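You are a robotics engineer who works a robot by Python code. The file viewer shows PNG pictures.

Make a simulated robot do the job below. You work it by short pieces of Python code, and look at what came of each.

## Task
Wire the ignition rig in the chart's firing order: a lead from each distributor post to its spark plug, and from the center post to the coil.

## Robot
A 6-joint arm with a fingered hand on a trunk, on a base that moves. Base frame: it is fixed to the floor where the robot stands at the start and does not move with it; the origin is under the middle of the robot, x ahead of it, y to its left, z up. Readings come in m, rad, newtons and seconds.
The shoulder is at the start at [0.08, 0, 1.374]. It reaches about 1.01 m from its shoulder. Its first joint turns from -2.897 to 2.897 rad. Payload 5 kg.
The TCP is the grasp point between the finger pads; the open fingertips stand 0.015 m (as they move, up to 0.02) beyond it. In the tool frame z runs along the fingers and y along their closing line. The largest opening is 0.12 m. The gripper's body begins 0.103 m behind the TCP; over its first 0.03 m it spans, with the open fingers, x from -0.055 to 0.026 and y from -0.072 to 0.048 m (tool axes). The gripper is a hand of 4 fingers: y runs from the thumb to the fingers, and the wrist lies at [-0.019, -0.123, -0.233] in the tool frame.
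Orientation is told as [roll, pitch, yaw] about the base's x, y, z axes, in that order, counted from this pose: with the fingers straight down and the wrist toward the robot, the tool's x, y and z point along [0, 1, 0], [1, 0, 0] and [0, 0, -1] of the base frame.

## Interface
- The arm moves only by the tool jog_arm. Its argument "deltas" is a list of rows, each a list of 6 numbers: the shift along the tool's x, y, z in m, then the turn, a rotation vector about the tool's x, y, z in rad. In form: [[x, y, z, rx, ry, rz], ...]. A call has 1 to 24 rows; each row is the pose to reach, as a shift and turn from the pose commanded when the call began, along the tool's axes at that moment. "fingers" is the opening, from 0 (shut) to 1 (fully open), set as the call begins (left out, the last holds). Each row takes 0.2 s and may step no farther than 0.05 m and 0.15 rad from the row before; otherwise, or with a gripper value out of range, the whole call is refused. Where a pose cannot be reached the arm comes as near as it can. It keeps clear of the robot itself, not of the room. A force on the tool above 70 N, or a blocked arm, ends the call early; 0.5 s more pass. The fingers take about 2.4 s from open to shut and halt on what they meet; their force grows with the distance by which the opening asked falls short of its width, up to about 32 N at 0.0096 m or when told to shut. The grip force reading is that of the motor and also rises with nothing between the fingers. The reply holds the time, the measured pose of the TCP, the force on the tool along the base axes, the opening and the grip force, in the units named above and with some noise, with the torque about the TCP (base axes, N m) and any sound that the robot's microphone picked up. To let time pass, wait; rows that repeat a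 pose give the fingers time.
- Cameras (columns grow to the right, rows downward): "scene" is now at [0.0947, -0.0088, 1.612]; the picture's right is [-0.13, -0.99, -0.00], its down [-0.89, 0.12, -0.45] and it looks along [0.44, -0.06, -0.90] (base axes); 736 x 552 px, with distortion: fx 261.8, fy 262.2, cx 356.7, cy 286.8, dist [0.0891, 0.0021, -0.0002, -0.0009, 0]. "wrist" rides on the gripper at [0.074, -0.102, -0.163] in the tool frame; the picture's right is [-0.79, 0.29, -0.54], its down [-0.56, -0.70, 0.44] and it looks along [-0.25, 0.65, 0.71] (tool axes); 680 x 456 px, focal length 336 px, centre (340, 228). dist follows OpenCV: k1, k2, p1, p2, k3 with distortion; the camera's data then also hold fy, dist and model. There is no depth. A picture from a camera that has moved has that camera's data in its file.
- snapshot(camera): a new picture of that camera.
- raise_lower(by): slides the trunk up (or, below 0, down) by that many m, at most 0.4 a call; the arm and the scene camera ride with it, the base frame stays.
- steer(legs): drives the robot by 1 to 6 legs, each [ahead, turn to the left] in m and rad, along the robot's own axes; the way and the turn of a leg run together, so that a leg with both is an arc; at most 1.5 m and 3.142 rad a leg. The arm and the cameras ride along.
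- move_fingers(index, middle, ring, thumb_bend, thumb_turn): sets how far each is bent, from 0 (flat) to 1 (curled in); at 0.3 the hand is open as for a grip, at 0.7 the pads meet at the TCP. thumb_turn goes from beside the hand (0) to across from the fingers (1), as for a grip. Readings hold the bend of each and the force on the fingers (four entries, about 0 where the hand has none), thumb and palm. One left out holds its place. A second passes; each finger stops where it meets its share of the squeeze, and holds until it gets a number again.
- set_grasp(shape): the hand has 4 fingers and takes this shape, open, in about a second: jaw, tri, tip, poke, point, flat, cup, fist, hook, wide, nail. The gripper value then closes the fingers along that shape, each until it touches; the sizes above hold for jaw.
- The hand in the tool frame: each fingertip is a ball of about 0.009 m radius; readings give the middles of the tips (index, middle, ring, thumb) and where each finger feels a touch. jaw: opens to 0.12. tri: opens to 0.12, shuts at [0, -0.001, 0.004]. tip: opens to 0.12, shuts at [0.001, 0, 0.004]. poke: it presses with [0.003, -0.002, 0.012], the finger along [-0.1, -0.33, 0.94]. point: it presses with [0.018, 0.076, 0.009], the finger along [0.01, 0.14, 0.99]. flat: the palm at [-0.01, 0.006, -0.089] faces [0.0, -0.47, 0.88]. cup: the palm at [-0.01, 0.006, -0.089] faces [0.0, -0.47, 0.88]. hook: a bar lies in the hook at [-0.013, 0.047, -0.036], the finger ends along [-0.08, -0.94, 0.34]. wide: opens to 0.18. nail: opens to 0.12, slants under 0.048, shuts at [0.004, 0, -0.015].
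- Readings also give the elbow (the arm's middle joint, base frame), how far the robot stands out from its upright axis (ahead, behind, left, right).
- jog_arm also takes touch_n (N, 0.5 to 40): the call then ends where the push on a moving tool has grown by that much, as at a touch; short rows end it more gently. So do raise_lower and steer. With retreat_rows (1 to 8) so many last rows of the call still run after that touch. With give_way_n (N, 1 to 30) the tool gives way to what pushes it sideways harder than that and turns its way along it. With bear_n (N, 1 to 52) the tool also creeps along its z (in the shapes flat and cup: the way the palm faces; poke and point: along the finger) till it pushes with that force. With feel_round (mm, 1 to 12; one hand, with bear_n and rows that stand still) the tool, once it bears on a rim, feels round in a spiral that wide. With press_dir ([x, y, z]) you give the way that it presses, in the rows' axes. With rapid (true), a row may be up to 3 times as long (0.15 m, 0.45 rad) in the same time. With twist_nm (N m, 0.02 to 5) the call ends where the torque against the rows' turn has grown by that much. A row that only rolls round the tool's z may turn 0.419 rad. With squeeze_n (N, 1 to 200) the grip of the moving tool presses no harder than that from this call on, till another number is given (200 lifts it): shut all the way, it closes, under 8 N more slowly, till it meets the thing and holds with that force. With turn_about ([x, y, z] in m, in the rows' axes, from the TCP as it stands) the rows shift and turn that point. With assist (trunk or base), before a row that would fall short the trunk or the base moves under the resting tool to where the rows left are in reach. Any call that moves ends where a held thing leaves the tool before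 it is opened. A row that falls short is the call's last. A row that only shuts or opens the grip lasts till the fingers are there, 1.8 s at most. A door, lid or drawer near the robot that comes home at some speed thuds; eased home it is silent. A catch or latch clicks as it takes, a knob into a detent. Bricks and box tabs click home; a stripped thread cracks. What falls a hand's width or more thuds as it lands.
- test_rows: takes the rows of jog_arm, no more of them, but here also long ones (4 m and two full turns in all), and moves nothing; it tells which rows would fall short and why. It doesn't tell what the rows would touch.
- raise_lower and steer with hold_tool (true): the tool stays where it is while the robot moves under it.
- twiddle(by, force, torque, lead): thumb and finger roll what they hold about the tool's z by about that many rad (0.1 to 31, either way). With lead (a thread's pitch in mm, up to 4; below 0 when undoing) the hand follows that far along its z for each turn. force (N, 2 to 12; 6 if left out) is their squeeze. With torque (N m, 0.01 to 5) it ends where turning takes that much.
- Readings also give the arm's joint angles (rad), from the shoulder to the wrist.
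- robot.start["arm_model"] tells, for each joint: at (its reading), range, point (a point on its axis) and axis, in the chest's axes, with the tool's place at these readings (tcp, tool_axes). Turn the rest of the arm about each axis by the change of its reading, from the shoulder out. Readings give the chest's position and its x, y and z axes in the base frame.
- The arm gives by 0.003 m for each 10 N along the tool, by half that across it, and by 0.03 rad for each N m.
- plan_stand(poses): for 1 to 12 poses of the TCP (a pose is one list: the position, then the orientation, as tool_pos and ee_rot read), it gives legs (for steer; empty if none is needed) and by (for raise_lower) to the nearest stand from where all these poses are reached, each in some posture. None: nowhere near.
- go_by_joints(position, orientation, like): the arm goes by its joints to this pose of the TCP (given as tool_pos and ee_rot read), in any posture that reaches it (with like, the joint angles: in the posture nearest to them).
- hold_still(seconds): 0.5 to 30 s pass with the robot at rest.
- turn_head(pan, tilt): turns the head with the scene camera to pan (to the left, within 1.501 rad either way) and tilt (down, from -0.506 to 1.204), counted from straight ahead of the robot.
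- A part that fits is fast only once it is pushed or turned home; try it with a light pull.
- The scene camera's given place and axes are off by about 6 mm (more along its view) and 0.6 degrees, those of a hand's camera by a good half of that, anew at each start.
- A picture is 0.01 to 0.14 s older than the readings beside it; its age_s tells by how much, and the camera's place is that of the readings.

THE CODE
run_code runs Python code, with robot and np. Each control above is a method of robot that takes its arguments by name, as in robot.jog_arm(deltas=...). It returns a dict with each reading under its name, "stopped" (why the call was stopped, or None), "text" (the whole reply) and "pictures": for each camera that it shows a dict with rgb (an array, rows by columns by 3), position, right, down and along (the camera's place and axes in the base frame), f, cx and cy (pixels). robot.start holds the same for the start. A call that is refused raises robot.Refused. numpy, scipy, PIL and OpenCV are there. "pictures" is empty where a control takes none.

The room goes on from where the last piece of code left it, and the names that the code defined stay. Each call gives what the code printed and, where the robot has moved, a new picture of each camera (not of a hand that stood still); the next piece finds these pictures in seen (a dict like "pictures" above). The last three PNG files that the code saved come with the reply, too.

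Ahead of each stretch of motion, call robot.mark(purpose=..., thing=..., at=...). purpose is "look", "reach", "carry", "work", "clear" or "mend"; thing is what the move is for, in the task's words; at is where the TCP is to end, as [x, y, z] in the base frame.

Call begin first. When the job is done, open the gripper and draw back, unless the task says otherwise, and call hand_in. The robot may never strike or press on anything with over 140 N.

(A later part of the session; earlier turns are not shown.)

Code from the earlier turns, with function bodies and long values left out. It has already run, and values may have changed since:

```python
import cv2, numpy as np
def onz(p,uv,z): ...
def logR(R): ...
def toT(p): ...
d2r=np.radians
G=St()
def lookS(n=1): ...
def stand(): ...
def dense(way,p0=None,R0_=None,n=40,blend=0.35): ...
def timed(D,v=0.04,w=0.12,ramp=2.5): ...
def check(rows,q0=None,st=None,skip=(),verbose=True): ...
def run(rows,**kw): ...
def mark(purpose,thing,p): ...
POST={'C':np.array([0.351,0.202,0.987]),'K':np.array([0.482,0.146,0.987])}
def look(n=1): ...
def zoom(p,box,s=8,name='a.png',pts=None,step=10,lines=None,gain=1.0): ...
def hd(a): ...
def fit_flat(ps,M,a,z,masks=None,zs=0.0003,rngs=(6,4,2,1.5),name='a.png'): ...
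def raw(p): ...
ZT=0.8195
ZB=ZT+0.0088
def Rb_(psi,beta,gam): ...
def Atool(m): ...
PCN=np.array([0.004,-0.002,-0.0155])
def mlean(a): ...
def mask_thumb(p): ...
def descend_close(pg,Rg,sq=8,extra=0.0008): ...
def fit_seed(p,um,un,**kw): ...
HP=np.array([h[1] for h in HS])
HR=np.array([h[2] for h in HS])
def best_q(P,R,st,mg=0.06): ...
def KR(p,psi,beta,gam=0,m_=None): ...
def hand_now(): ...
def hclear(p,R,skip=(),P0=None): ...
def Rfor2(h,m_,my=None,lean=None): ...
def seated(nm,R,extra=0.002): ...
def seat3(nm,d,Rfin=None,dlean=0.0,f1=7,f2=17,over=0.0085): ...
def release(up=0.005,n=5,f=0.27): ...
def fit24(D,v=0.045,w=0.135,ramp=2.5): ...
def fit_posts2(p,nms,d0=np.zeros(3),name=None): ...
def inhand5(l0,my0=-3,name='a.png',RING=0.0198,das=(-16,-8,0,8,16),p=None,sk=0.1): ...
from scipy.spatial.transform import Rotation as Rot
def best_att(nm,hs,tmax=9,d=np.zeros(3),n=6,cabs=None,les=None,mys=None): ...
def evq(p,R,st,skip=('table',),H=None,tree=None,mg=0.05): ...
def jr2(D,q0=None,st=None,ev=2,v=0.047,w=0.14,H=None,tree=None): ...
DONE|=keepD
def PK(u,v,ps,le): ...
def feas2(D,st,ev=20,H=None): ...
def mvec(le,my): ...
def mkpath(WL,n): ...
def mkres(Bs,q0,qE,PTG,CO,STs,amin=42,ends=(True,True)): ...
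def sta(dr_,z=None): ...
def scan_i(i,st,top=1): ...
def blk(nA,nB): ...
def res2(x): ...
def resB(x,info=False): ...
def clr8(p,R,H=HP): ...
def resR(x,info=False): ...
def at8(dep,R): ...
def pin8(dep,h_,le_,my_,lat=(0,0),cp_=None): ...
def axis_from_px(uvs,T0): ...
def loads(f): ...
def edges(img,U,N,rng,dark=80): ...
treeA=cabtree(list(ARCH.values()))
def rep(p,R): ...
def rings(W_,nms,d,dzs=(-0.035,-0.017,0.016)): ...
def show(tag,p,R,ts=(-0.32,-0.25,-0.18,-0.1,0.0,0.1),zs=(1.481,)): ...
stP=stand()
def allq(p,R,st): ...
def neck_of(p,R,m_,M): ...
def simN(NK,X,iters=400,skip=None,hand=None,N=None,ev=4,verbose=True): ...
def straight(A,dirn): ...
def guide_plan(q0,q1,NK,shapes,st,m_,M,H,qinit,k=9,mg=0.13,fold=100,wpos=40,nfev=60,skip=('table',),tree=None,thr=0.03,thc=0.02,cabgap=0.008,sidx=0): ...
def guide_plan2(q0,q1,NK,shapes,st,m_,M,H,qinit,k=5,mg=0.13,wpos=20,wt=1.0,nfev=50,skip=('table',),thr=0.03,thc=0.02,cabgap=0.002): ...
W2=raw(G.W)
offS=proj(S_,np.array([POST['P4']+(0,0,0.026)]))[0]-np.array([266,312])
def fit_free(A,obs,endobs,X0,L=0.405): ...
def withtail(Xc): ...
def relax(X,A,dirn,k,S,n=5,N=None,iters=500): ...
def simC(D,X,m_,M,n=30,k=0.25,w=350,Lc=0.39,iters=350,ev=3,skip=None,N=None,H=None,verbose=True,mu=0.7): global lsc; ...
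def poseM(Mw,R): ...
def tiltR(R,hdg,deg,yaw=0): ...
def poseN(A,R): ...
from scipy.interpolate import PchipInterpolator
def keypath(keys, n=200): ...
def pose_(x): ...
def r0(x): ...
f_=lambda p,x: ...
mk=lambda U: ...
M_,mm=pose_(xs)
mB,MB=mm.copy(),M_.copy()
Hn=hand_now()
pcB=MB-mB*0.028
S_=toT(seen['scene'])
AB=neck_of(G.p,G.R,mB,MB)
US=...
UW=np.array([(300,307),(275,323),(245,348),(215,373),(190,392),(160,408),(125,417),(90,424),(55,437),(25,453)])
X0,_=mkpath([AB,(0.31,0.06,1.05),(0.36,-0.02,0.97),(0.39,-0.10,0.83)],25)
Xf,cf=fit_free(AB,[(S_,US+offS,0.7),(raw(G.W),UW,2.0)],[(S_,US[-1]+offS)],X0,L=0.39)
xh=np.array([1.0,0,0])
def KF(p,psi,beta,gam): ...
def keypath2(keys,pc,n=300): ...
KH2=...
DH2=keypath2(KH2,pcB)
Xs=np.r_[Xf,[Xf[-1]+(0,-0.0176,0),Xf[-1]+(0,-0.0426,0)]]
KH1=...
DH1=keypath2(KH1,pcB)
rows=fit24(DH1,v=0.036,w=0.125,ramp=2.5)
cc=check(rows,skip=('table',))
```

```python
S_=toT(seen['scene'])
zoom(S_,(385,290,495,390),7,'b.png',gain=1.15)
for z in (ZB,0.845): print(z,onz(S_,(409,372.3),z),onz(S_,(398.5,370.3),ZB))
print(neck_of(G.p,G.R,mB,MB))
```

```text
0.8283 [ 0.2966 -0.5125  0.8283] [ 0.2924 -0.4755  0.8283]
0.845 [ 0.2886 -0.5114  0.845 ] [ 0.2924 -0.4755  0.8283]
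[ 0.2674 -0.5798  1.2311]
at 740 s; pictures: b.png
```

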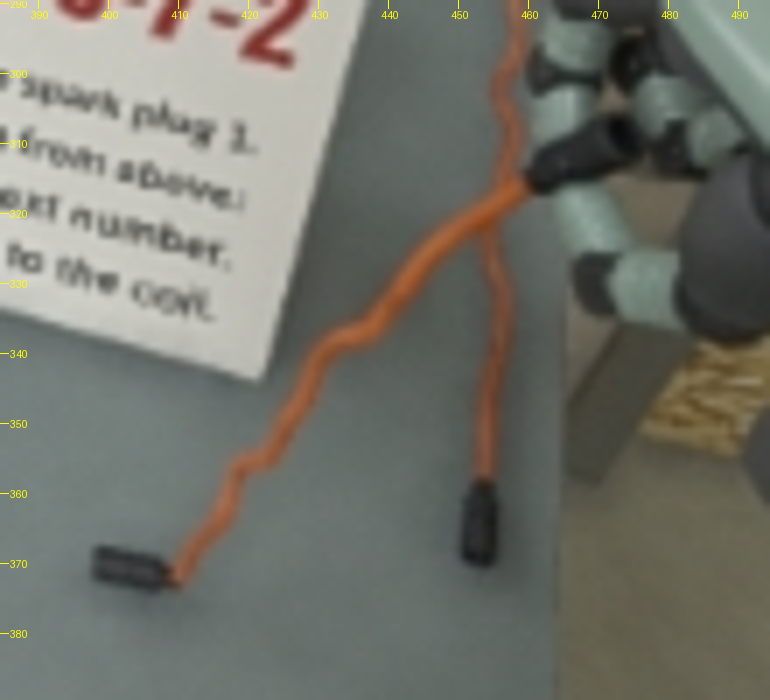

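```python
KH2=[(G.p+G.R@pcB,G.R),KF((0.285,-0.44,1.225),110,4,16),KF((0.272,-0.32,1.17),107,18,10),KF((0.252,-0.20,1.055),104,32,6),KF((0.24,-0.14,0.925),101,42,3),KF((0.236,-0.125,0.862),100,46,0)]
DH2=keypath2(KH2,pcB)
rows=fit24(DH2,v=0.036,w=0.125,ramp=3.5); print(len(rows))
cc=jr2(DH2,H=Hn,tree=treeA,v=0.036,w=0.125,ev=4)
mark('mend','eighth lead, to lay it straight and grip it anew',rows[-1][0])
if cc and cc['mj']>0.04:
    r=run(rows); print(r['finger forces'])
```

```text
22
rows 21 clear (0.075, 'idx', 'board', 20) joint margin 0.09 max step 0.19 end q [-0.03  0.35  1.1  -0.99 -1.5   0.63]
0 [ 0.27  -0.581  1.244] [ 1.68  0.4   2.2   1.01 -1.87 -0.3 ] r 311 idx c 630 idx
4 [ 0.288 -0.457  1.227] [ 1.25  0.31  2.43  0.51 -1.86 -0.3 ] r 284 idx c 501 idx
8 [ 0.275 -0.327  1.172] [ 0.64  0.19  2.43 -0.22 -1.77 -0.26] r 265 idx c 355 idx
12 [ 0.257 -0.221  1.079] [ 0.22  0.14  2.11 -0.69 -1.62 -0.  ] r 232 idx c 218 idx
16 [ 0.244 -0.154  0.956] [ 0.02  0.2   1.6  -0.92 -1.54  0.35] r 144 idx c 126 idx
20 [ 0.238 -0.129  0.864] [-0.03  0.35  1.1  -0.99 -1.5   0.63] r 75 idx c 107 palm
min: rigid 75 cable 107
t 745.4 p [ 0.2429 -0.1419  0.8567] F [ 0.1  0.1 -0.9] w 0.0072 grip 13.7 stop None {'touch': [[0.0044, 0.0071, -0.0152], None, None, [0.0041, -0.0096, -0.0157]]}
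[17.5, 0.0, 0.1, 0.0, 17.5, 0.0]
at 746 s; pictures: scene, wrist
```

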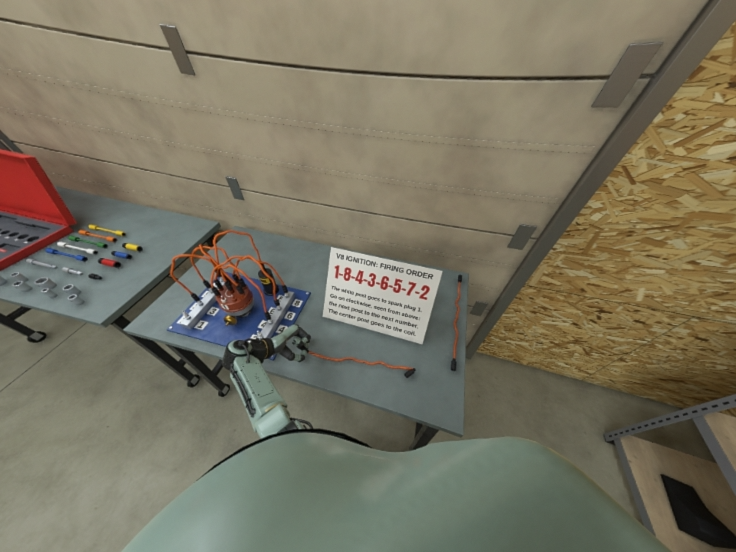

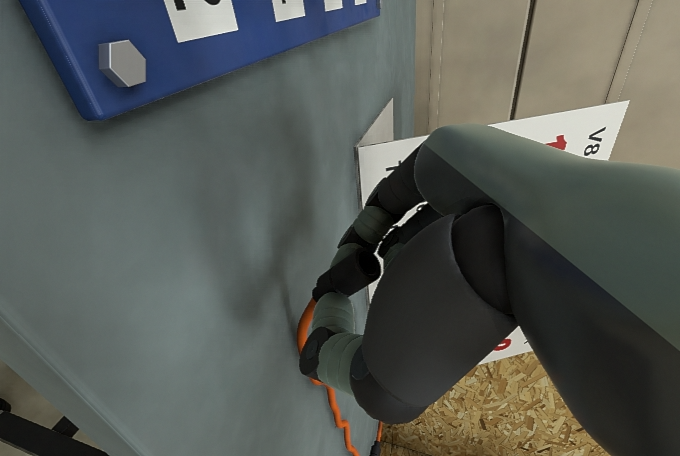

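```python
look(1)
A_n=neck_of(G.p,G.R,mB,MB); print(A_n, (G.p+G.R@pcB))
dz=A_n[2]-0.8325
rows=timed(dense([(G.p+(0,0.006,-dz),G.R)]),v=0.006,ramp=1.0)
r=run(rows,touch_n=2.5)
r=run([(G.p,G.R)]*3,fingers=0.27)
look(2)
A_n=neck_of(G.p,G.R,mB,MB); print(A_n)
zoom(G.W,(240,200,420,380),5,'a.png',gain=1.6)
```

```text
[ 0.2376 -0.1369  0.8528] [ 0.238  -0.1265  0.8643]
t 748.5 p [ 0.2435 -0.135   0.8367] F [-0.4  0.7  0.3] w 0.0067 grip 14.0 stop None {'touch': [[0.0044, 0.0072, -0.0147], None, None, [0.0041, -0.009, -0.0163]]}
t 750.6 p [ 0.2436 -0.1352  0.8368] F [0. 0. 1.] w 0.0327 grip 0.0 stop None {}
[ 0.2368 -0.1305  0.8321]
at 751 s; pictures: scene, wrist, a.png
```

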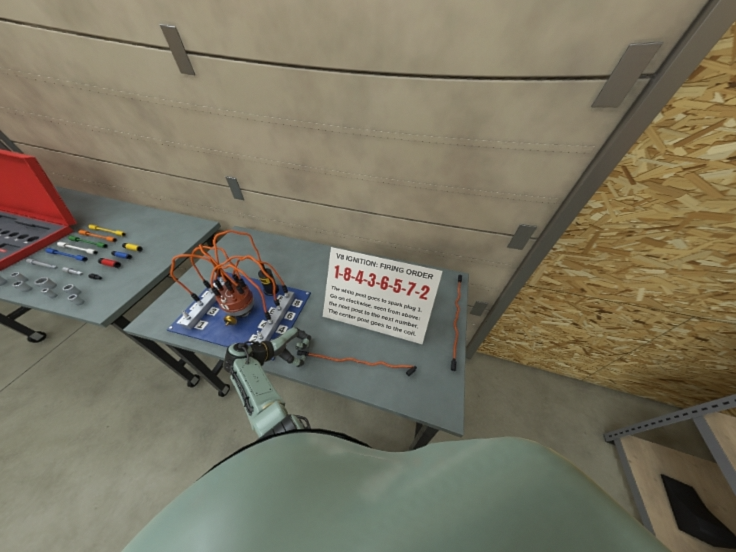

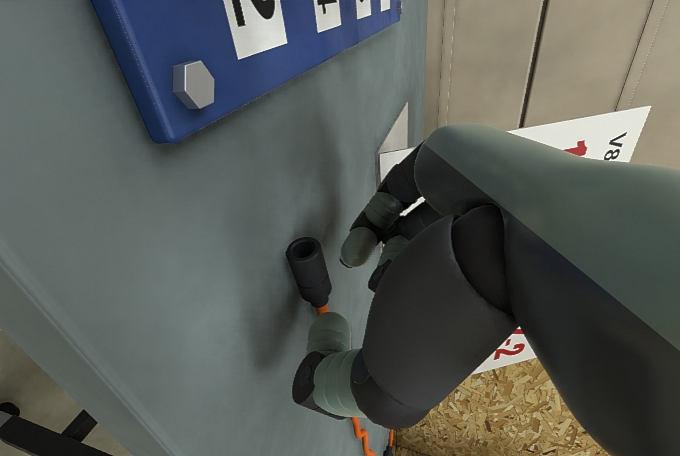

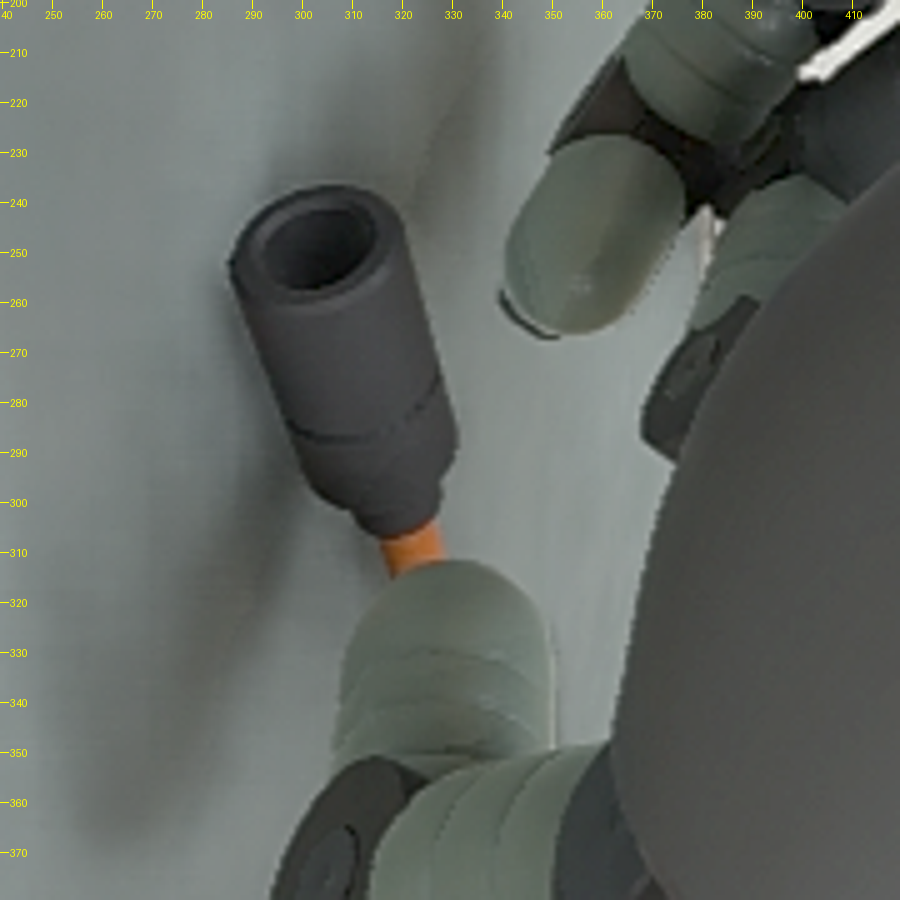

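```python
Mq,aq=fit_seed(raw(G.W),(303.5,249),(321,303),masks=[mask_thumb(G.W)],name='a.png')
pcn=Mq[:2]-0.0272*hd(aq)[:2]; psq=np.degrees(aq); print(pcn,psq)
for le in (8,12,16):
    print(le,evq(*PK(pcn[0],pcn[1],psq-4,le),stP,('table',),HP,treeA,0.0))
m12=mvec(11,-4)
def KG(p,psi,beta,gam,m_=None):
    R=Rb_(d2r(psi),d2r(beta),d2r(gam))@Atool(m12 if m_ is None else m_).T; return (np.array(p,float),R)
Rfin=Rfor2(5,m12,-4,11)
KC1=[KG((pcn[0],pcn[1],0.83),psq,0,-1),KG((0.228,-0.085,0.885),95,-3,18),KG((0.207,-0.01,0.985),95,12,52),KG((0.215,0.095,1.045),96,48,80),(POST['D0']+(-0.014,-0.008,0.05),Rfin)]
DC1=keypath2(KC1,PCN)
feas2(DC1,stP,ev=25,H=Hn)
Mh=PCN+m12*0.0275
Xs=straight(neck_of(*DC1[0],m12,Mh),np.array([0.1,-0.995,0])); Xs[:,1]+=0; Xs=Xs[0]+(Xs-Xs[0])*np.array([0.963,0.963,1])
oC=simC(DC1+dense([(POST['D0']+(0,0,0.0105)-Rfin@PCN,Rfin)],p0=DC1[-1][0],R0_=Rfin),Xs,m12,Mh,n=32,ev=2,skip='D0')
```

```text
boot [ 0.2336 -0.0939  1.7075  0.8307] deg 97.8 sd [0.0005 0.0004 0.0059 0.0003] (42, 0.2)
[ 0.2373 -0.1209] 97.83534208718662
8 (array([ 0.2704,  0.0579,  1.5307, -0.293 , -1.0143,  0.7424]), 0.08697155123173834, 'idx', 0.15616227596551135, 'idx')
12 (array([ 0.3007,  0.0381,  1.5414, -0.2252, -0.9604,  0.7248]), 0.08774762388784894, 'idx', 0.1608559382617974, 'idx')
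16 (array([ 0.3315,  0.0201,  1.5466, -0.152 , -0.9055,  0.7008]), 0.08852513076627033, 'idx', 0.16560972066575044, 'idx')
0 [ 0.237 -0.121  0.83 ] [ 0.3   0.05  1.54 -0.24 -0.99  0.72]  0.27 q2 r87 idx c157 idx
25 [ 0.232 -0.099  0.864] [ 0.19 -0.03  1.62 -0.48 -0.85  0.98]  0.19 q2 r77 idx c140 idx
50 [ 0.225 -0.076  0.899] [ 0.06 -0.04  1.65 -0.79 -0.84  1.25]  0.18 q2 r78 thumb c120 idx
75 [ 0.216 -0.052  0.935] [-0.07 -0.04  1.63 -1.12 -0.88  1.44]  0.18 q2 r93 thumb c106 idx
100 [ 0.209 -0.027  0.968] [-0.16 -0.    1.57 -1.41 -0.93  1.54]  0.22 q2 r90 thumb c97 idx
125 [ 0.207 -0.001  0.992] [-0.21  0.05  1.49 -1.59 -0.96  1.52]  0.27 q2 r88 thumb c91 idx
150 [0.208 0.026 1.014] [-0.23  0.1   1.43 -1.74 -0.93  1.45]  0.32 q2 r94 thumb c90 idx
175 [0.21  0.054 1.033] [-0.22  0.13  1.39 -1.88 -0.84  1.35]  0.35 q2 r102 thumb c92 idx
200 [0.213 0.083 1.044] [-0.2   0.16  1.36 -1.98 -0.71  1.26]  0.38 q2 r109 thumb c96 idx
225 [0.219 0.112 1.045] [-0.18  0.21  1.31 -2.05 -0.59  1.16]  0.43 q2 r113 idx c95 thumb
250 [0.235 0.141 1.044] [-0.15  0.27  1.26 -1.98 -0.46  0.93]  0.49 q2 r90 idx c85 thumb
275 [0.257 0.171 1.041] [-0.13  0.37  1.18 -1.72 -0.36  0.5 ]  0.59 q2 r64 idx c67 idx
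299 [0.283 0.2   1.035] [-0.12  0.49  1.05 -1.33 -0.34 -0.04]  0.71 q2 r28 idx c29 idx
[ 0.239 -0.137  0.83 ] tail [ 0.287 -0.523  0.825] hd -109 sl -7 exit -83/-3 tq 0.05 chart 0.129 loops 0.217
[ 0.235 -0.119  0.857] tail [ 0.277 -0.505  0.825] hd -85 sl -7 exit -84/-10 tq 0.09 board 0.134 loops 0.193
[ 0.23  -0.102  0.883] tail [ 0.274 -0.483  0.825] hd -84 sl -7 exit -84/-13 tq 0.13 board 0.124 loops 0.171
[ 0.224 -0.084  0.91 ] tail [ 0.271 -0.459  0.825] hd -82 sl -7 exit -84/-15 tq 0.17 board 0.121 loops 0.153
[ 0.218 -0.068  0.935] tail [ 0.267 -0.436  0.825] hd -82 sl -7 exit -84/-15 tq 0.19 board 0.127 loops 0.142
[ 0.212 -0.049  0.962] tail [ 0.262 -0.409  0.825] hd -81 sl -7 exit -84/-15 tq 0.20 P2 0.138 loops 0.130
[ 0.208 -0.028  0.986] tail [ 0.258 -0.378  0.825] hd -81 sl -7 exit -84/-13 tq 0.20 P2 0.132 loops 0.119
[ 0.209 -0.003  1.008] tail [ 0.252 -0.342  0.827] hd -82 sl -2 exit -84/-10 tq 0.20 P2 0.13 loops 0.107
[0.21  0.022 1.029] tail [ 0.248 -0.303  0.828] hd -83 sl -0 exit -84/-7 tq 0.18 P2 0.135 loops 0.100
[0.212 0.049 1.047] tail [ 0.243 -0.26   0.828] hd -84 sl -0 exit -84/-2 tq 0.15 P4 0.139 loops 0.096
[0.216 0.08  1.057] tail [ 0.241 -0.216  0.828] hd -85 sl -0 exit -85/2 tq 0.10 P4 0.135 loops 0.091
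[0.224 0.112 1.058] tail [ 0.24  -0.175  0.828] hd -88 sl -0 exit -85/8 tq 0.05 board 0.118 loops 0.080
[0.24  0.142 1.058] tail [ 0.243 -0.136  0.828] hd -91 sl 0 exit -88/14 tq -0.00 board 0.093 loops 0.066
[0.26  0.17  1.056] tail [ 0.248 -0.098  0.828] hd -95 sl 0 exit -91/21 tq -0.05 board 0.066 loops 0.052
[0.28  0.196 1.052] tail [ 0.253 -0.065  0.828] hd -96 sl 0 exit -96/27 tq -0.12 board 0.039 loops 0.042
[0.292 0.205 1.026] tail [ 0.253 -0.064  0.828] hd -97 sl -0 exit -98/35 tq -0.13 board 0.039 loops 0.033
[0.297 0.208 1.011] tail [ 0.253 -0.064  0.825] hd -96 sl -7 exit -99/38 tq -0.14 board 0.037 loops 0.028
at 751 s; pictures: a.png
```

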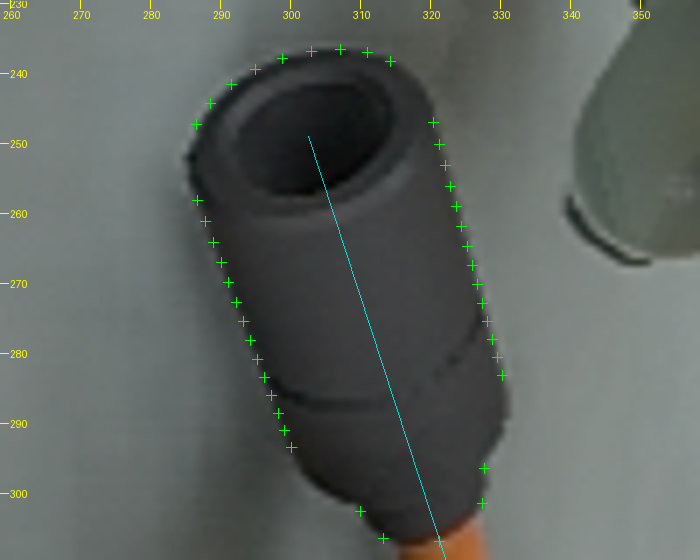

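```python
pH,RH=PK(pcn[0],pcn[1],psq-3,12); pH=pH+(0,0,0.022)
D_=keypath2([(G.p+G.R@PCN,G.R),(pH+RH@PCN,RH)],PCN,100)
rows=timed(D_,v=0.02,w=0.13,ramp=2); cc=check(rows,skip=('table',))
print(min((p+hand_now()@R.T)[:,2].__sub__(HR).min() for p,R in rows)-ZT)
mark('reach','boot of the eighth lead',pH-(0,0,0.022))
r=run(rows,fingers=0.26)
look(3)
Mq,aq=fit_flat([raw(G.W)],Mq,aq,ZB,masks=[mask_thumb(G.W)],zs=0.0002,rngs=(8,5,3,2,1.5))
```

```text
rows 10 clear (0.06, 'idx', 'board', 0) joint margin 0.25 max step 0.12 end q [ 0.31  0.03  1.61 -0.2  -1.02  0.68]
0.01729066013197378
t 753.0 p [ 0.2376 -0.1179  0.8348] F [ 0.6  0.8 -1.1] w 0.032 grip 0.0 stop None {}
boot [ 0.2337 -0.0936  1.7181  0.8284] deg 98.4 sd [0.0002 0.0001 0.0058 0.0003] (37, 0.35)
at 753 s; pictures: scene, wrist, a.png
```

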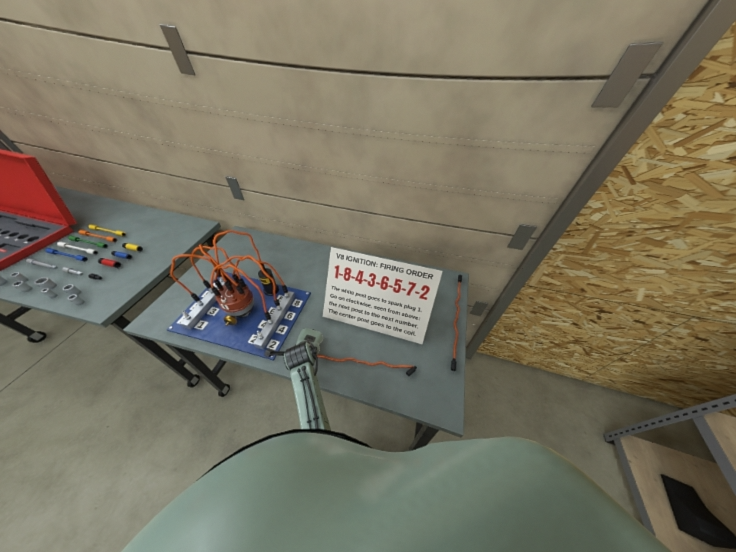

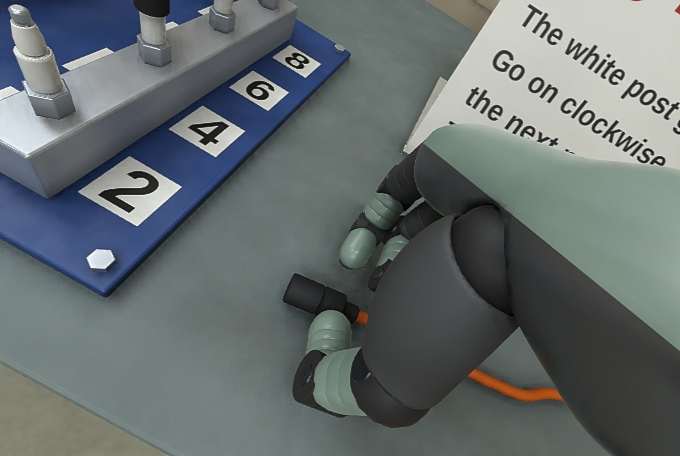

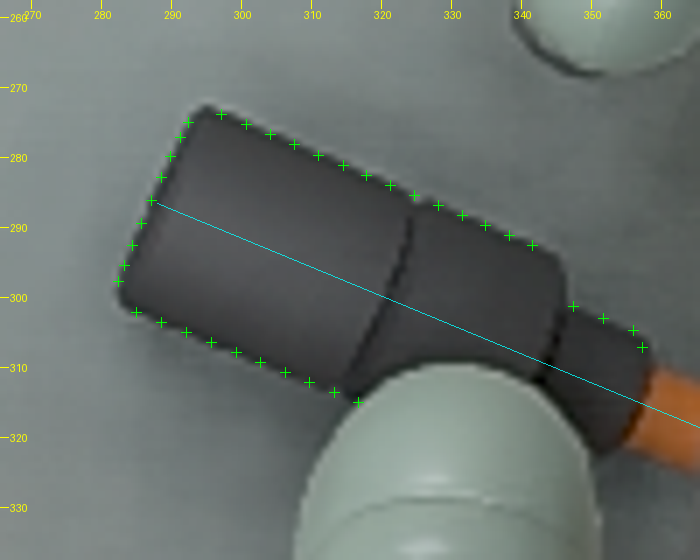

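```python
pcn=Mq[:2]-0.027*hd(aq)[:2]
pg,Rg=KR([pcn[0],pcn[1],0.83],95.5,0,1.0,mlean(d2r(12)))
mark('reach','boot of the eighth lead',pg)
ok_=descend_close(pg,Rg,sq=7)
look(2); G.ih[2]=0.027
if ok_: inhand5(12,-3)
```

```text
t 755.6 p [ 0.2393 -0.1202  0.8138] F [-0.5 -0.3  0.3] w 0.032 grip 0.0 stop stopped in row 10: the force on the tool changed by as much as was asked; the commanded pose now lies on the row's line, as far along as the tool got {'touch': [None, None, None, [-0.0035, -0.0269, -0.007]]}
tips over table [0.01   0.0102] [0.1, 0.1, 0.0, 0.0, 0.8, 0.1]
t 757.9 p [ 0.2403 -0.1203  0.8133] F [-0.6 -0.3  0.3] w 0.0114 grip 6.0 stop None {'touch': [[0.0046, 0.0061, -0.0151], None, None, [0.003, -0.0121, -0.0152]]}
ff [5.4, 0.0, 0.1, 0.0, 6.4, 0.1] tips over table [0.0097 0.0105]
in hand: lean 13.1 m_y -4.1 s 0.0278 off -0.0010 y -0.0000 r 0.0089 ring 0.0197 n 30 9 M [ 0.0313 -0.0059 -0.0105] [(-27.1, [13.0, -4.0]), (-27.1, [13.0, -4.0]), (-27.1, [13.0, -4.0]), (-27.1, [13.0, -4.0]), (-27.1, [13.0, -4.0]), (-27.1, [13.0, -4.0])]
at 758 s; pictures: scene, wrist, a.png
```

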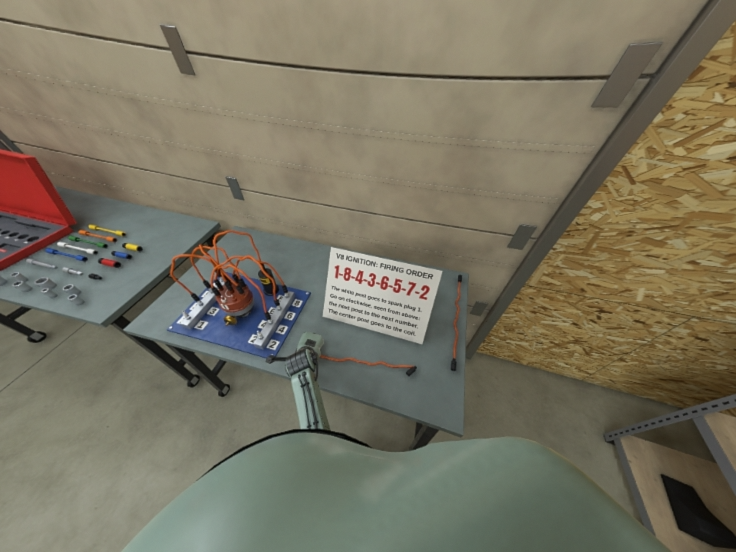

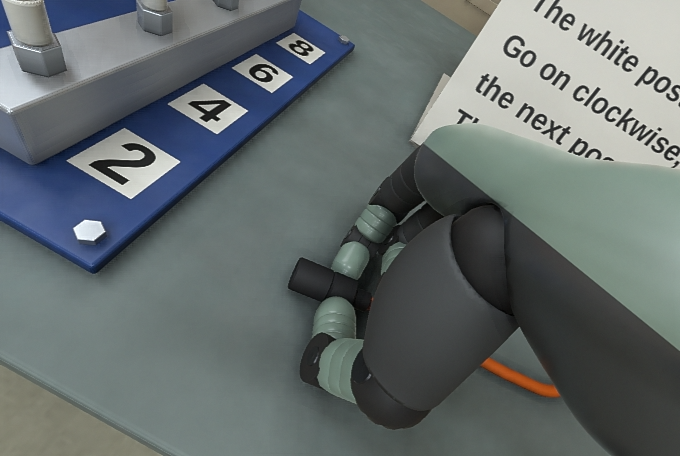

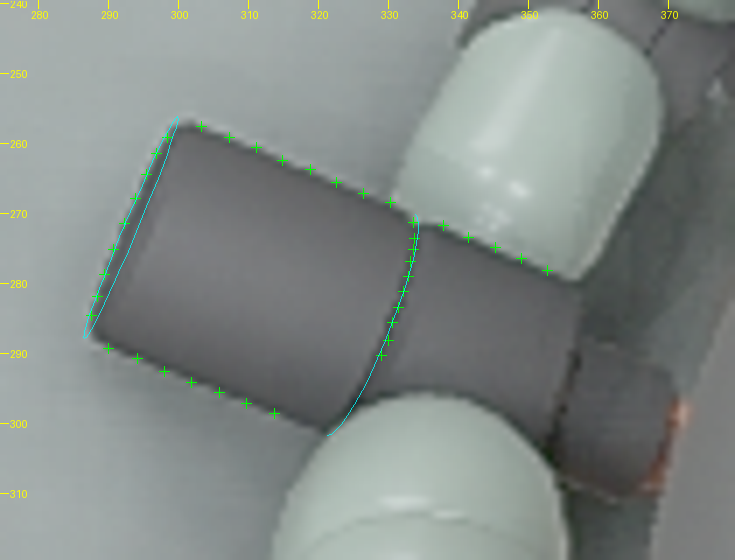

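```python
r=run([(G.p-[0,0,0.0022],G.R)]*3,fingers=0.0,squeeze_n=30)
print(r['finger forces'])
look(2); G.ih[2]=0.0278; inhand5(13,-4)
```

```text
t 758.9 p [ 0.2394 -0.1209  0.8118] F [-0.3  0.9  2.7] w 0.0104 grip 30.2 stop None {'touch': [[0.0048, 0.0055, -0.0148], None, None, [0.0037, -0.0111, -0.017]]}
[27.4, 0.0, 0.0, 0.1, 27.1, 0.0]
in hand: lean 13.2 m_y -5.6 s 0.0279 off -0.0018 y 0.0001 r 0.0089 ring 0.0198 n 30 10 M [ 0.0314 -0.0069 -0.0121] [(-26.8, [13.0, -6.0]), (-26.8, [13.0, -6.0]), (-26.8, [13.0, -6.0]), (-26.8, [13.0, -6.0]), (-26.8, [13.0, -6.0]), (-26.8, [13.0, -6.0])]
at 759 s; pictures: scene, wrist, a.png
```

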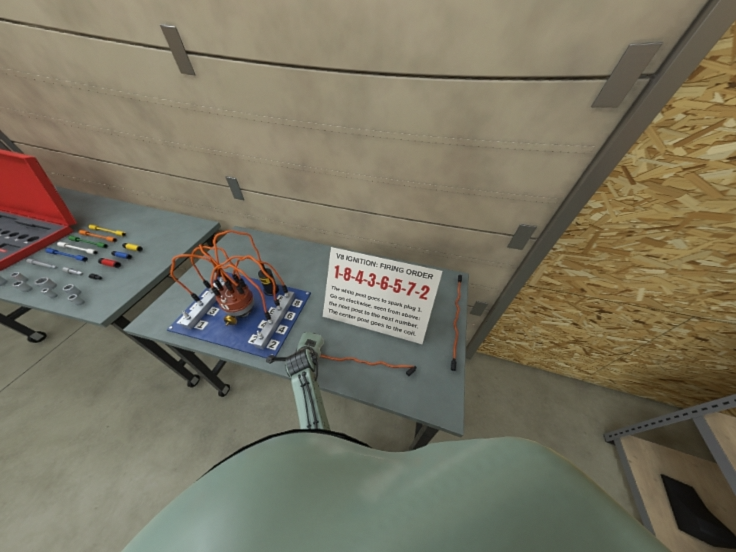

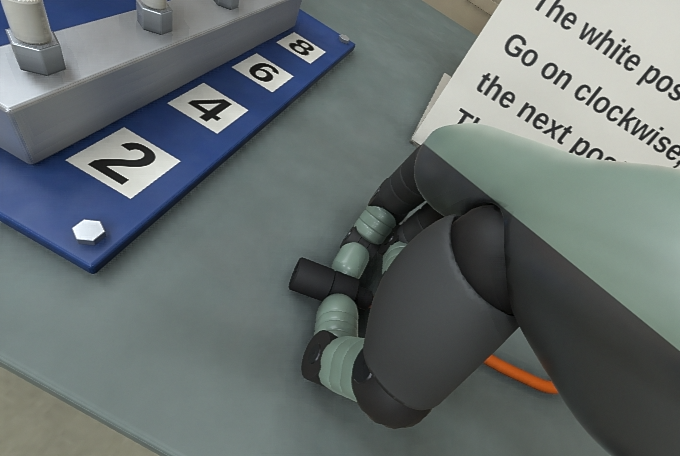

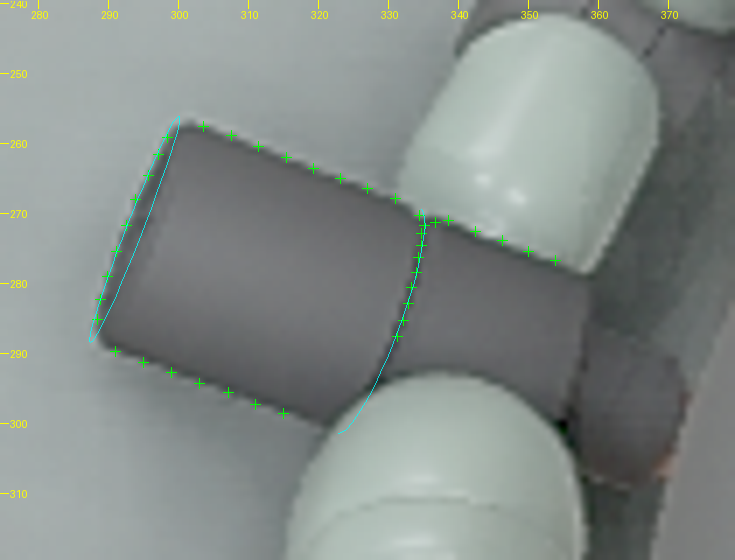

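```python
dD=fit_posts2(W2,['D0','D7'],np.zeros(3))
m8=G.bm.copy(); M8h=G.bM.copy(); Hn=hand_now(); pc8=M8h-m8*0.0279
Rfin=Rfor2(5,m8,-3,12)
pe=POST['D0']+dD+(-0.008,-0.004,0.021+0.0279)
KC1=[(G.p+G.R@pc8,G.R),KG((0.229,-0.088,0.885),96,-4,20,m8),KG((0.207,-0.012,0.985),95,10,54,m8),KG((0.215,0.095,1.043),96,48,82,m8),(pe,Rfin)]
DC1=keypath2(KC1,pc8)
rows=fit24(DC1,v=0.03,w=0.115,ramp=3); print(len(rows))
cc=jr2(DC1,H=Hn,tree=treeA,v=0.03,w=0.115,ev=4)
if cc and cc['mj']>0.08 and cc['step']<0.4:
    mark('carry','eighth lead to the white post',rows[-1][0])
    r=run(rows); print(r['finger forces'])
    look(2); G.ih[2]=0.0279; inhand5(12,0)
```

```text
posts [-0.1  0.3  1.3] posts shift [0.1 0.  0. ] sd [1.1 0.9 0.5] n 52 med res 0.28
24
rows 26 clear (0.017, 'idx', 'D1', 25) joint margin 0.16 max step 0.28 end q [-0.11  0.53  1.   -1.27 -0.33 -0.11]
0 [ 0.238 -0.12   0.833] [ 0.29  0.02  1.55 -0.26 -0.9   0.73] r 87 idx c 160 idx
4 [ 0.229 -0.077  0.899] [ 0.08 -0.06  1.63 -0.83 -0.75  1.33] r 78 thumb c 126 idx
8 [ 0.212 -0.028  0.969] [-0.15 -0.01  1.55 -1.48 -0.89  1.67] r 89 thumb c 97 idx
12 [0.212 0.03  1.018] [-0.21  0.09  1.41 -1.83 -0.88  1.56] r 92 thumb c 86 idx
16 [0.217 0.087 1.044] [-0.17  0.16  1.35 -2.06 -0.65  1.36] r 106 thumb c 95 thumb
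20 [0.245 0.153 1.043] [-0.13  0.3   1.23 -1.95 -0.38  0.88] r 80 thumb c 89 idx
24 [0.289 0.204 1.036] [-0.11  0.51  1.02 -1.3  -0.33 -0.06] r 21 idx c 21 idx
25 [0.292 0.207 1.035] [-0.11  0.53  1.   -1.27 -0.33 -0.11] r 17 idx c 18 idx
min: rigid 17 cable 18
t 764.2 p [0.3042 0.2126 1.0353] F [ 0.  -0.7  0.7] w 0.0091 grip 16.6 stop None {'touch': [[0.0053, 0.0057, -0.0152], None, None, [0.0048, -0.0098, -0.0169]]}
[22.2, 0.0, 0.0, 0.0, 23.2, 0.0]
in hand: lean 2.2 m_y 5.7 s 0.0293 off -0.0001 y -0.0002 r 0.0088 ring 0.0198 n 23 11 M [ 0.0334 -0.0012 -0.0148] [(-19.6, [2.0, 6.0]), (-19.6, [2.0, 6.0]), (-19.6, [2.0, 6.0]), (-19.6, [2.0, 6.0]), (-19.5, [2.0, 6.0]), (-19.5, [2.0, 6.0])]
at 766 s; pictures: scene, wrist, a.png
```

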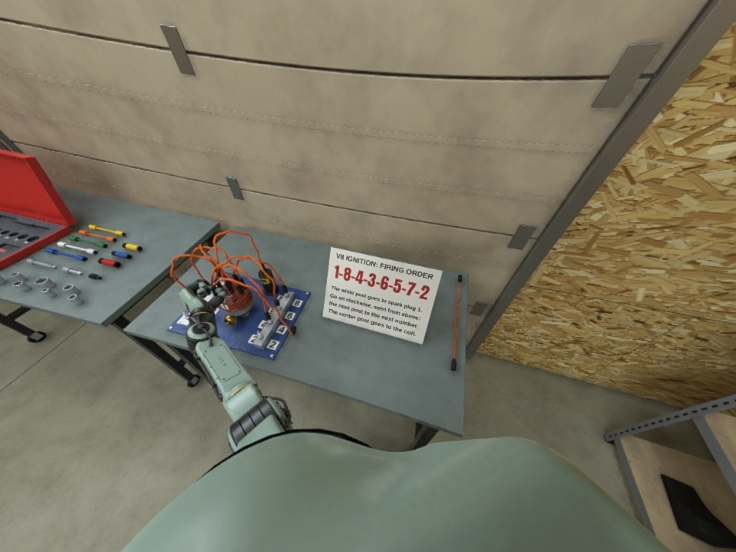

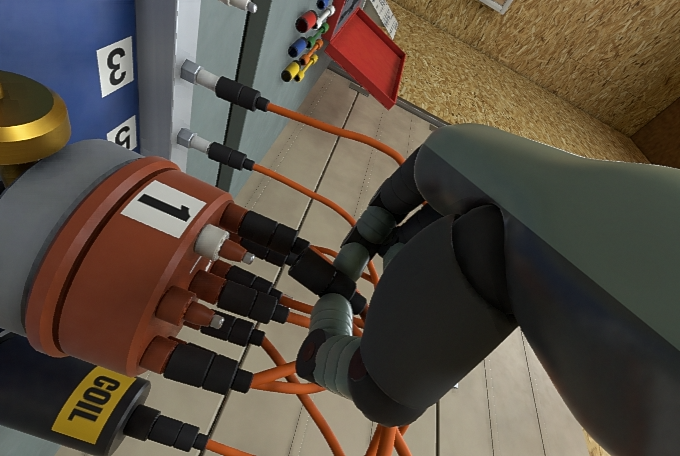

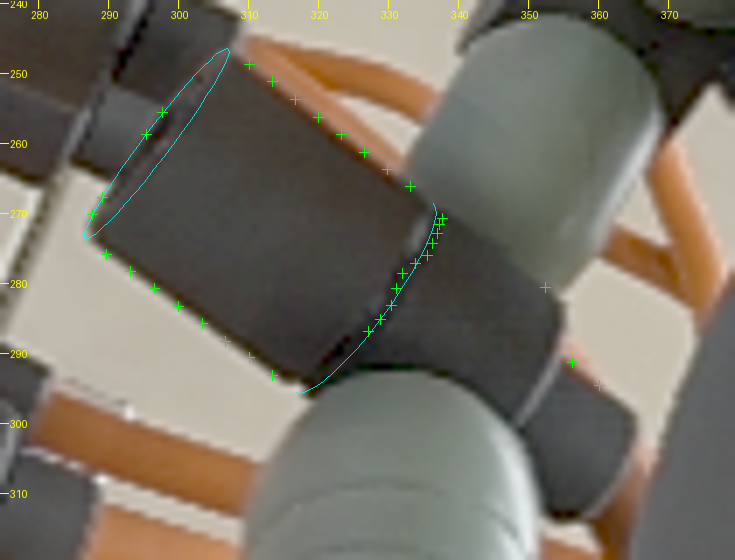

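```python
dD=fit_posts2(raw(G.W),['D0','D7'],dD)
o=best_att('D0',(2,6,10),tmax=6,d=dD,n=8)
S_=toT(seen['scene']); zoom(S_,(180,240,340,380),6,'b.png',gain=1.15)
W3=toT(seen['wrist']); zoom(W3,(275,240,380,320),7,'c.png',gain=2.2)
```

```text
posts [-0.4  0.   1.8] posts shift [-0. -0.  0.] sd [0.7 0.4 0.3] n 52 med res 0.32
10 2.2 5.7 0.0 (0.0049, 'idx', 'D1') 0.019 0.021 [-0.08  0.57  0.75 -2.19 -0.26  0.6 ]
10 5.2 5.7 3.0 (0.0051, 'idx', 'D1') 0.019 0.021 [-0.08  0.56  0.8  -1.89 -0.22  0.33]
10 5.2 8.7 4.2 (0.0053, 'idx', 'D1') 0.02 0.021 [-0.08  0.56  0.82 -1.66 -0.21  0.06]
10 2.2 8.7 3.0 (0.005, 'idx', 'D1') 0.02 0.021 [-0.09  0.57  0.78 -2.   -0.24  0.37]
10 2.2 2.7 3.0 (0.0048, 'idx', 'D1') 0.018 0.02 [-0.08  0.57  0.73 -2.34 -0.3   0.79]
10 -0.8 5.7 3.0 (0.0047, 'idx', 'D1') 0.019 0.02 [-0.09  0.59  0.69 -2.4  -0.33  0.78]
10 5.2 2.7 4.2 (0.0049, 'idx', 'D1') 0.018 0.02 [-0.08  0.56  0.78 -2.1  -0.24  0.58]
10 8.2 5.7 6.0 (0.0052, 'idx', 'D1') 0.019 0.021 [-0.08  0.56  0.85 -1.51 -0.2  -0.02]
at 766 s; pictures: b.png, c.png
```

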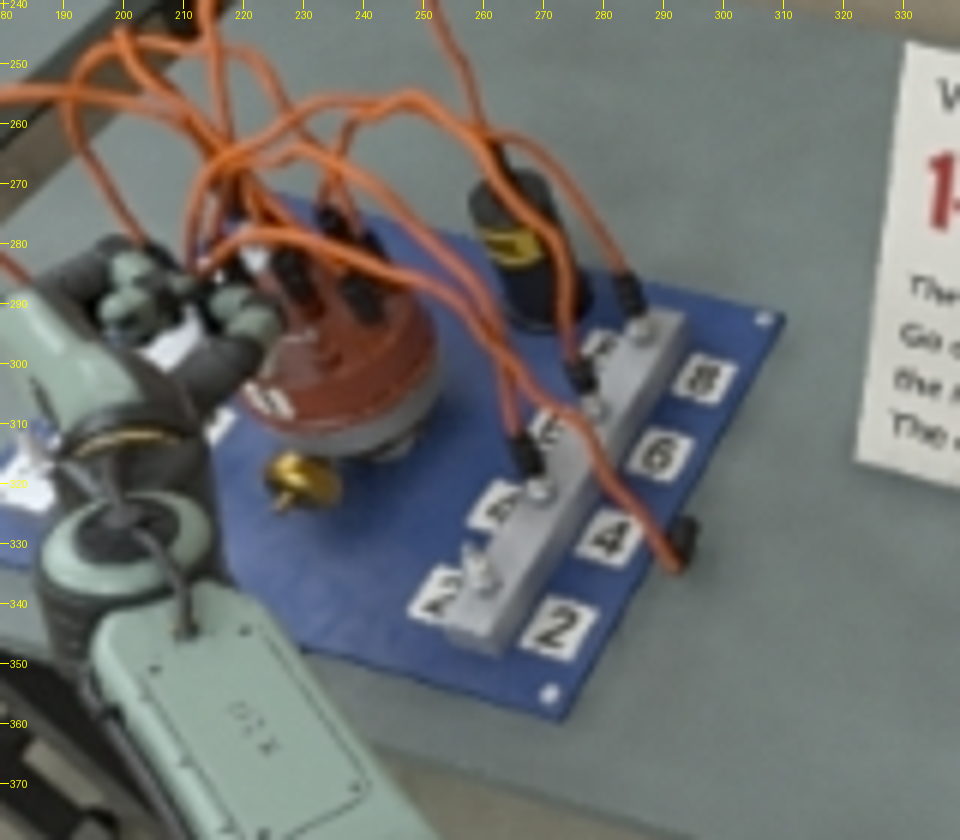

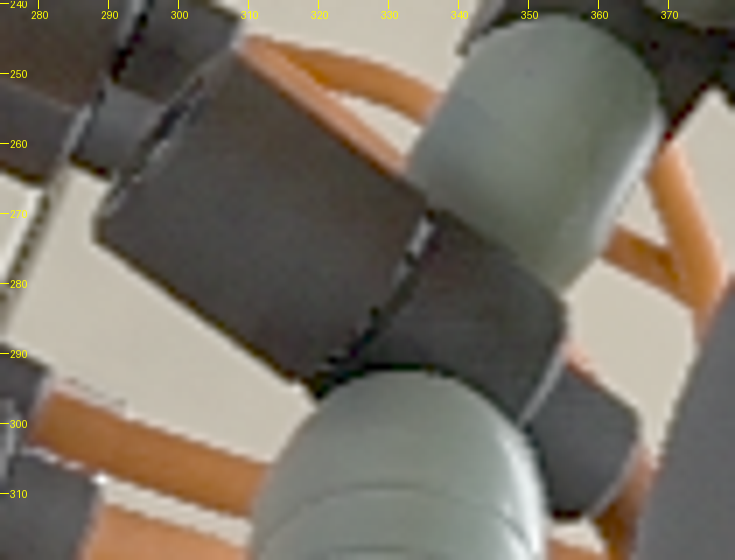

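```python
Rf=Rfor2(7,G.bm,4.5,3.0)
p_,_=seated('D0',Rf); print(hclear(p_,Rf,['D0']), best_q(p_+dD,Rf,stand(),0.05))
snap=seat3('D0',dD,Rf); print(snap)
look(2)
zoom(G.W,(200,190,400,350),5,'a.png',gain=1.6)
```

```text
[(0.0038, 'idx', 'D1'), (0.0078, 'thumb', 'D7')] [-0.1028  0.5909  0.7167 -2.0982 -0.3293  0.5462]
mouth-post [-0.011   0.0034  0.021 ] tilt 1.4 turn 12.1
t 768.8 p [0.3099 0.2147 1.0063] F [0.5 1.8 3.8] w 0.0091 grip 29.9 stop None {'touch': [[0.0064, 0.0076, -0.015], None, None, [0.0026, -0.0098, -0.0166]]}
pinch rel [-0.0022  0.0004 -0.0129] F [0.5 1.8 3.8]
t 770.8 p [0.3106 0.2157 0.9988] F [ 0.4  2.3 12.7] w 0.009 grip 30.4 stop None {'touch': [[0.0055, 0.0069, -0.0146], None, None, [0.0019, -0.0098, -0.0164]], 'heard': 'snap'}
pinch rel [-0.0014  0.0014 -0.0205] snap [26.4, 0.0, 0.0, 0.0, 24.7, 0.0]
True
at 771 s; pictures: scene, wrist, a.png
```

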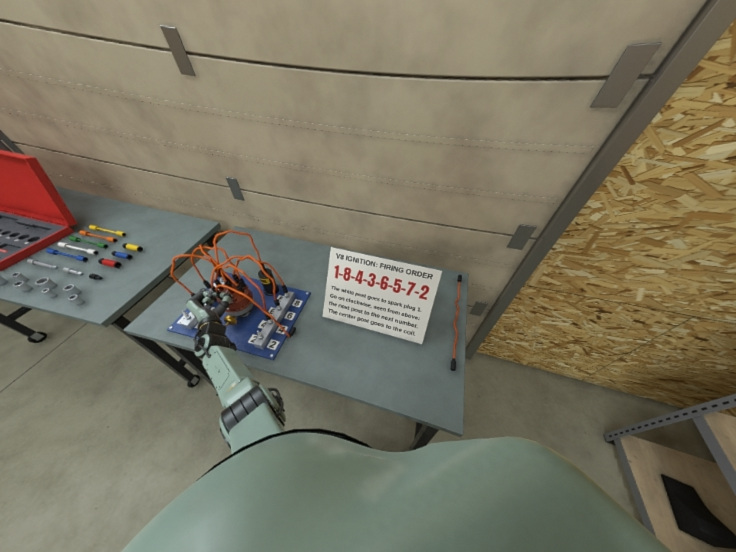

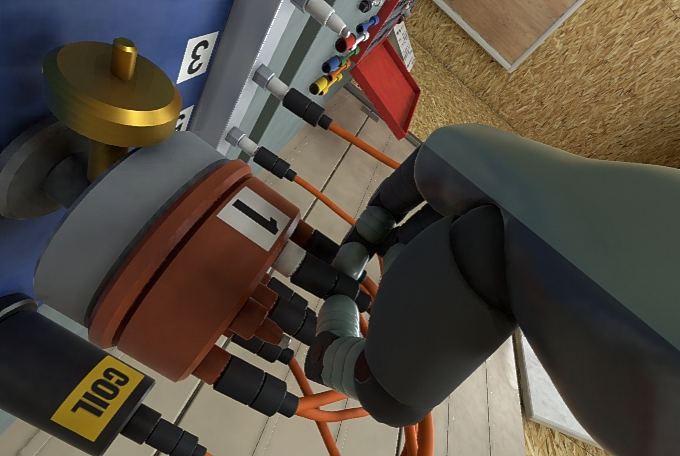

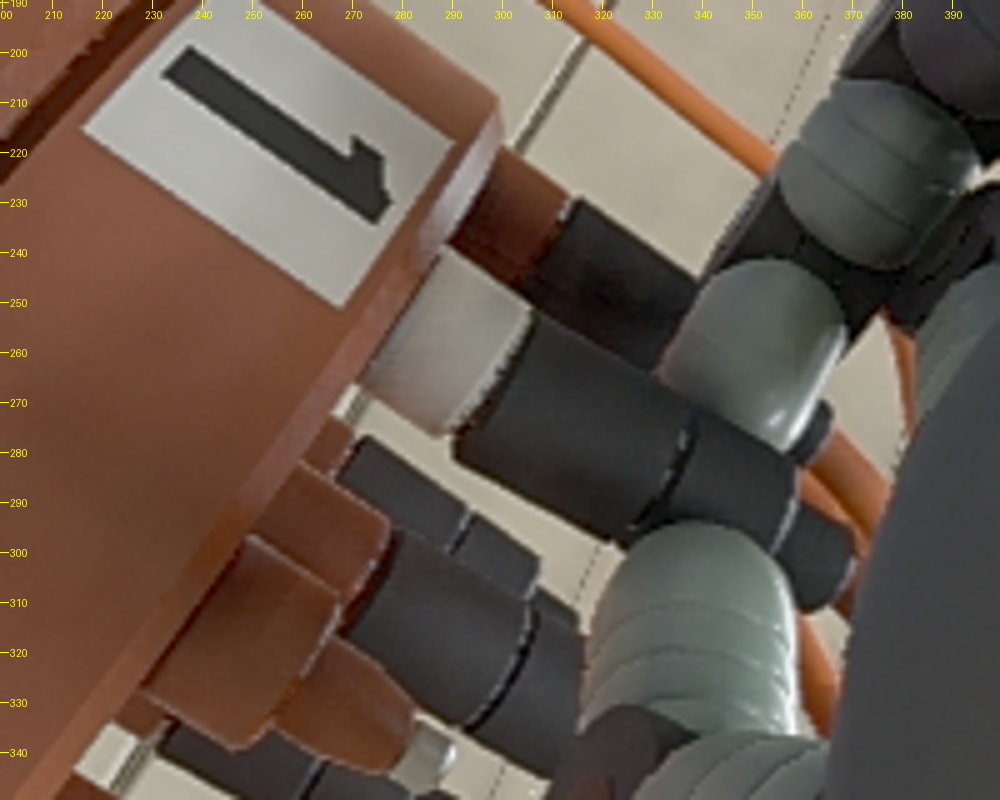

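```python
DONE.add('D0')
back=-hd(d2r(7))
mark('clear','lead on the white post',G.p+0.07*back+(0,0,0.01))
r=release(0.006,3,0.175); print(r.get('heard'),r['finger forces'],G.tips[[0,3]].round(4))
print(hclear(G.p,G.R,[]), hclear(G.p+0.01*back,G.R,[]))
if max(r['finger forces'])<2.5:
    rows=timed(dense([(G.p+0.03*back+(0,0,0.002),G.R),(G.p+0.07*back+(0,-0.005,0.012),G.R)]),v=0.016,ramp=2.5)
    r=run(rows); print(r.get('heard'))
look(2); lookS(3)
zoom(G.S,(180,240,340,380),6,'b.png',gain=1.15)
```

```text
t 772.0 p [0.311  0.2131 0.9947] F [-0.6 -0.6 -0.7] w 0.0221 grip 0.1 stop None {}
None [0.0, 0.0, 0.1, 0.1, 0.1, 0.0] [[ 0.0052  0.0176 -0.0157]
 [ 0.0013 -0.022  -0.018 ]]
[(-0.0012, 'thumb', 'D0'), (0.0029, 'idx', 'D1')] [(0.003, 'thumb', 'D0'), (0.0122, 'idx', 'D1')]
t 773.9 p [0.2395 0.2017 1.0074] F [ 0.2 -0.3 -0.2] w 0.0218 grip 0.1 stop None {}
None
at 774 s; pictures: scene, wrist, b.png
```

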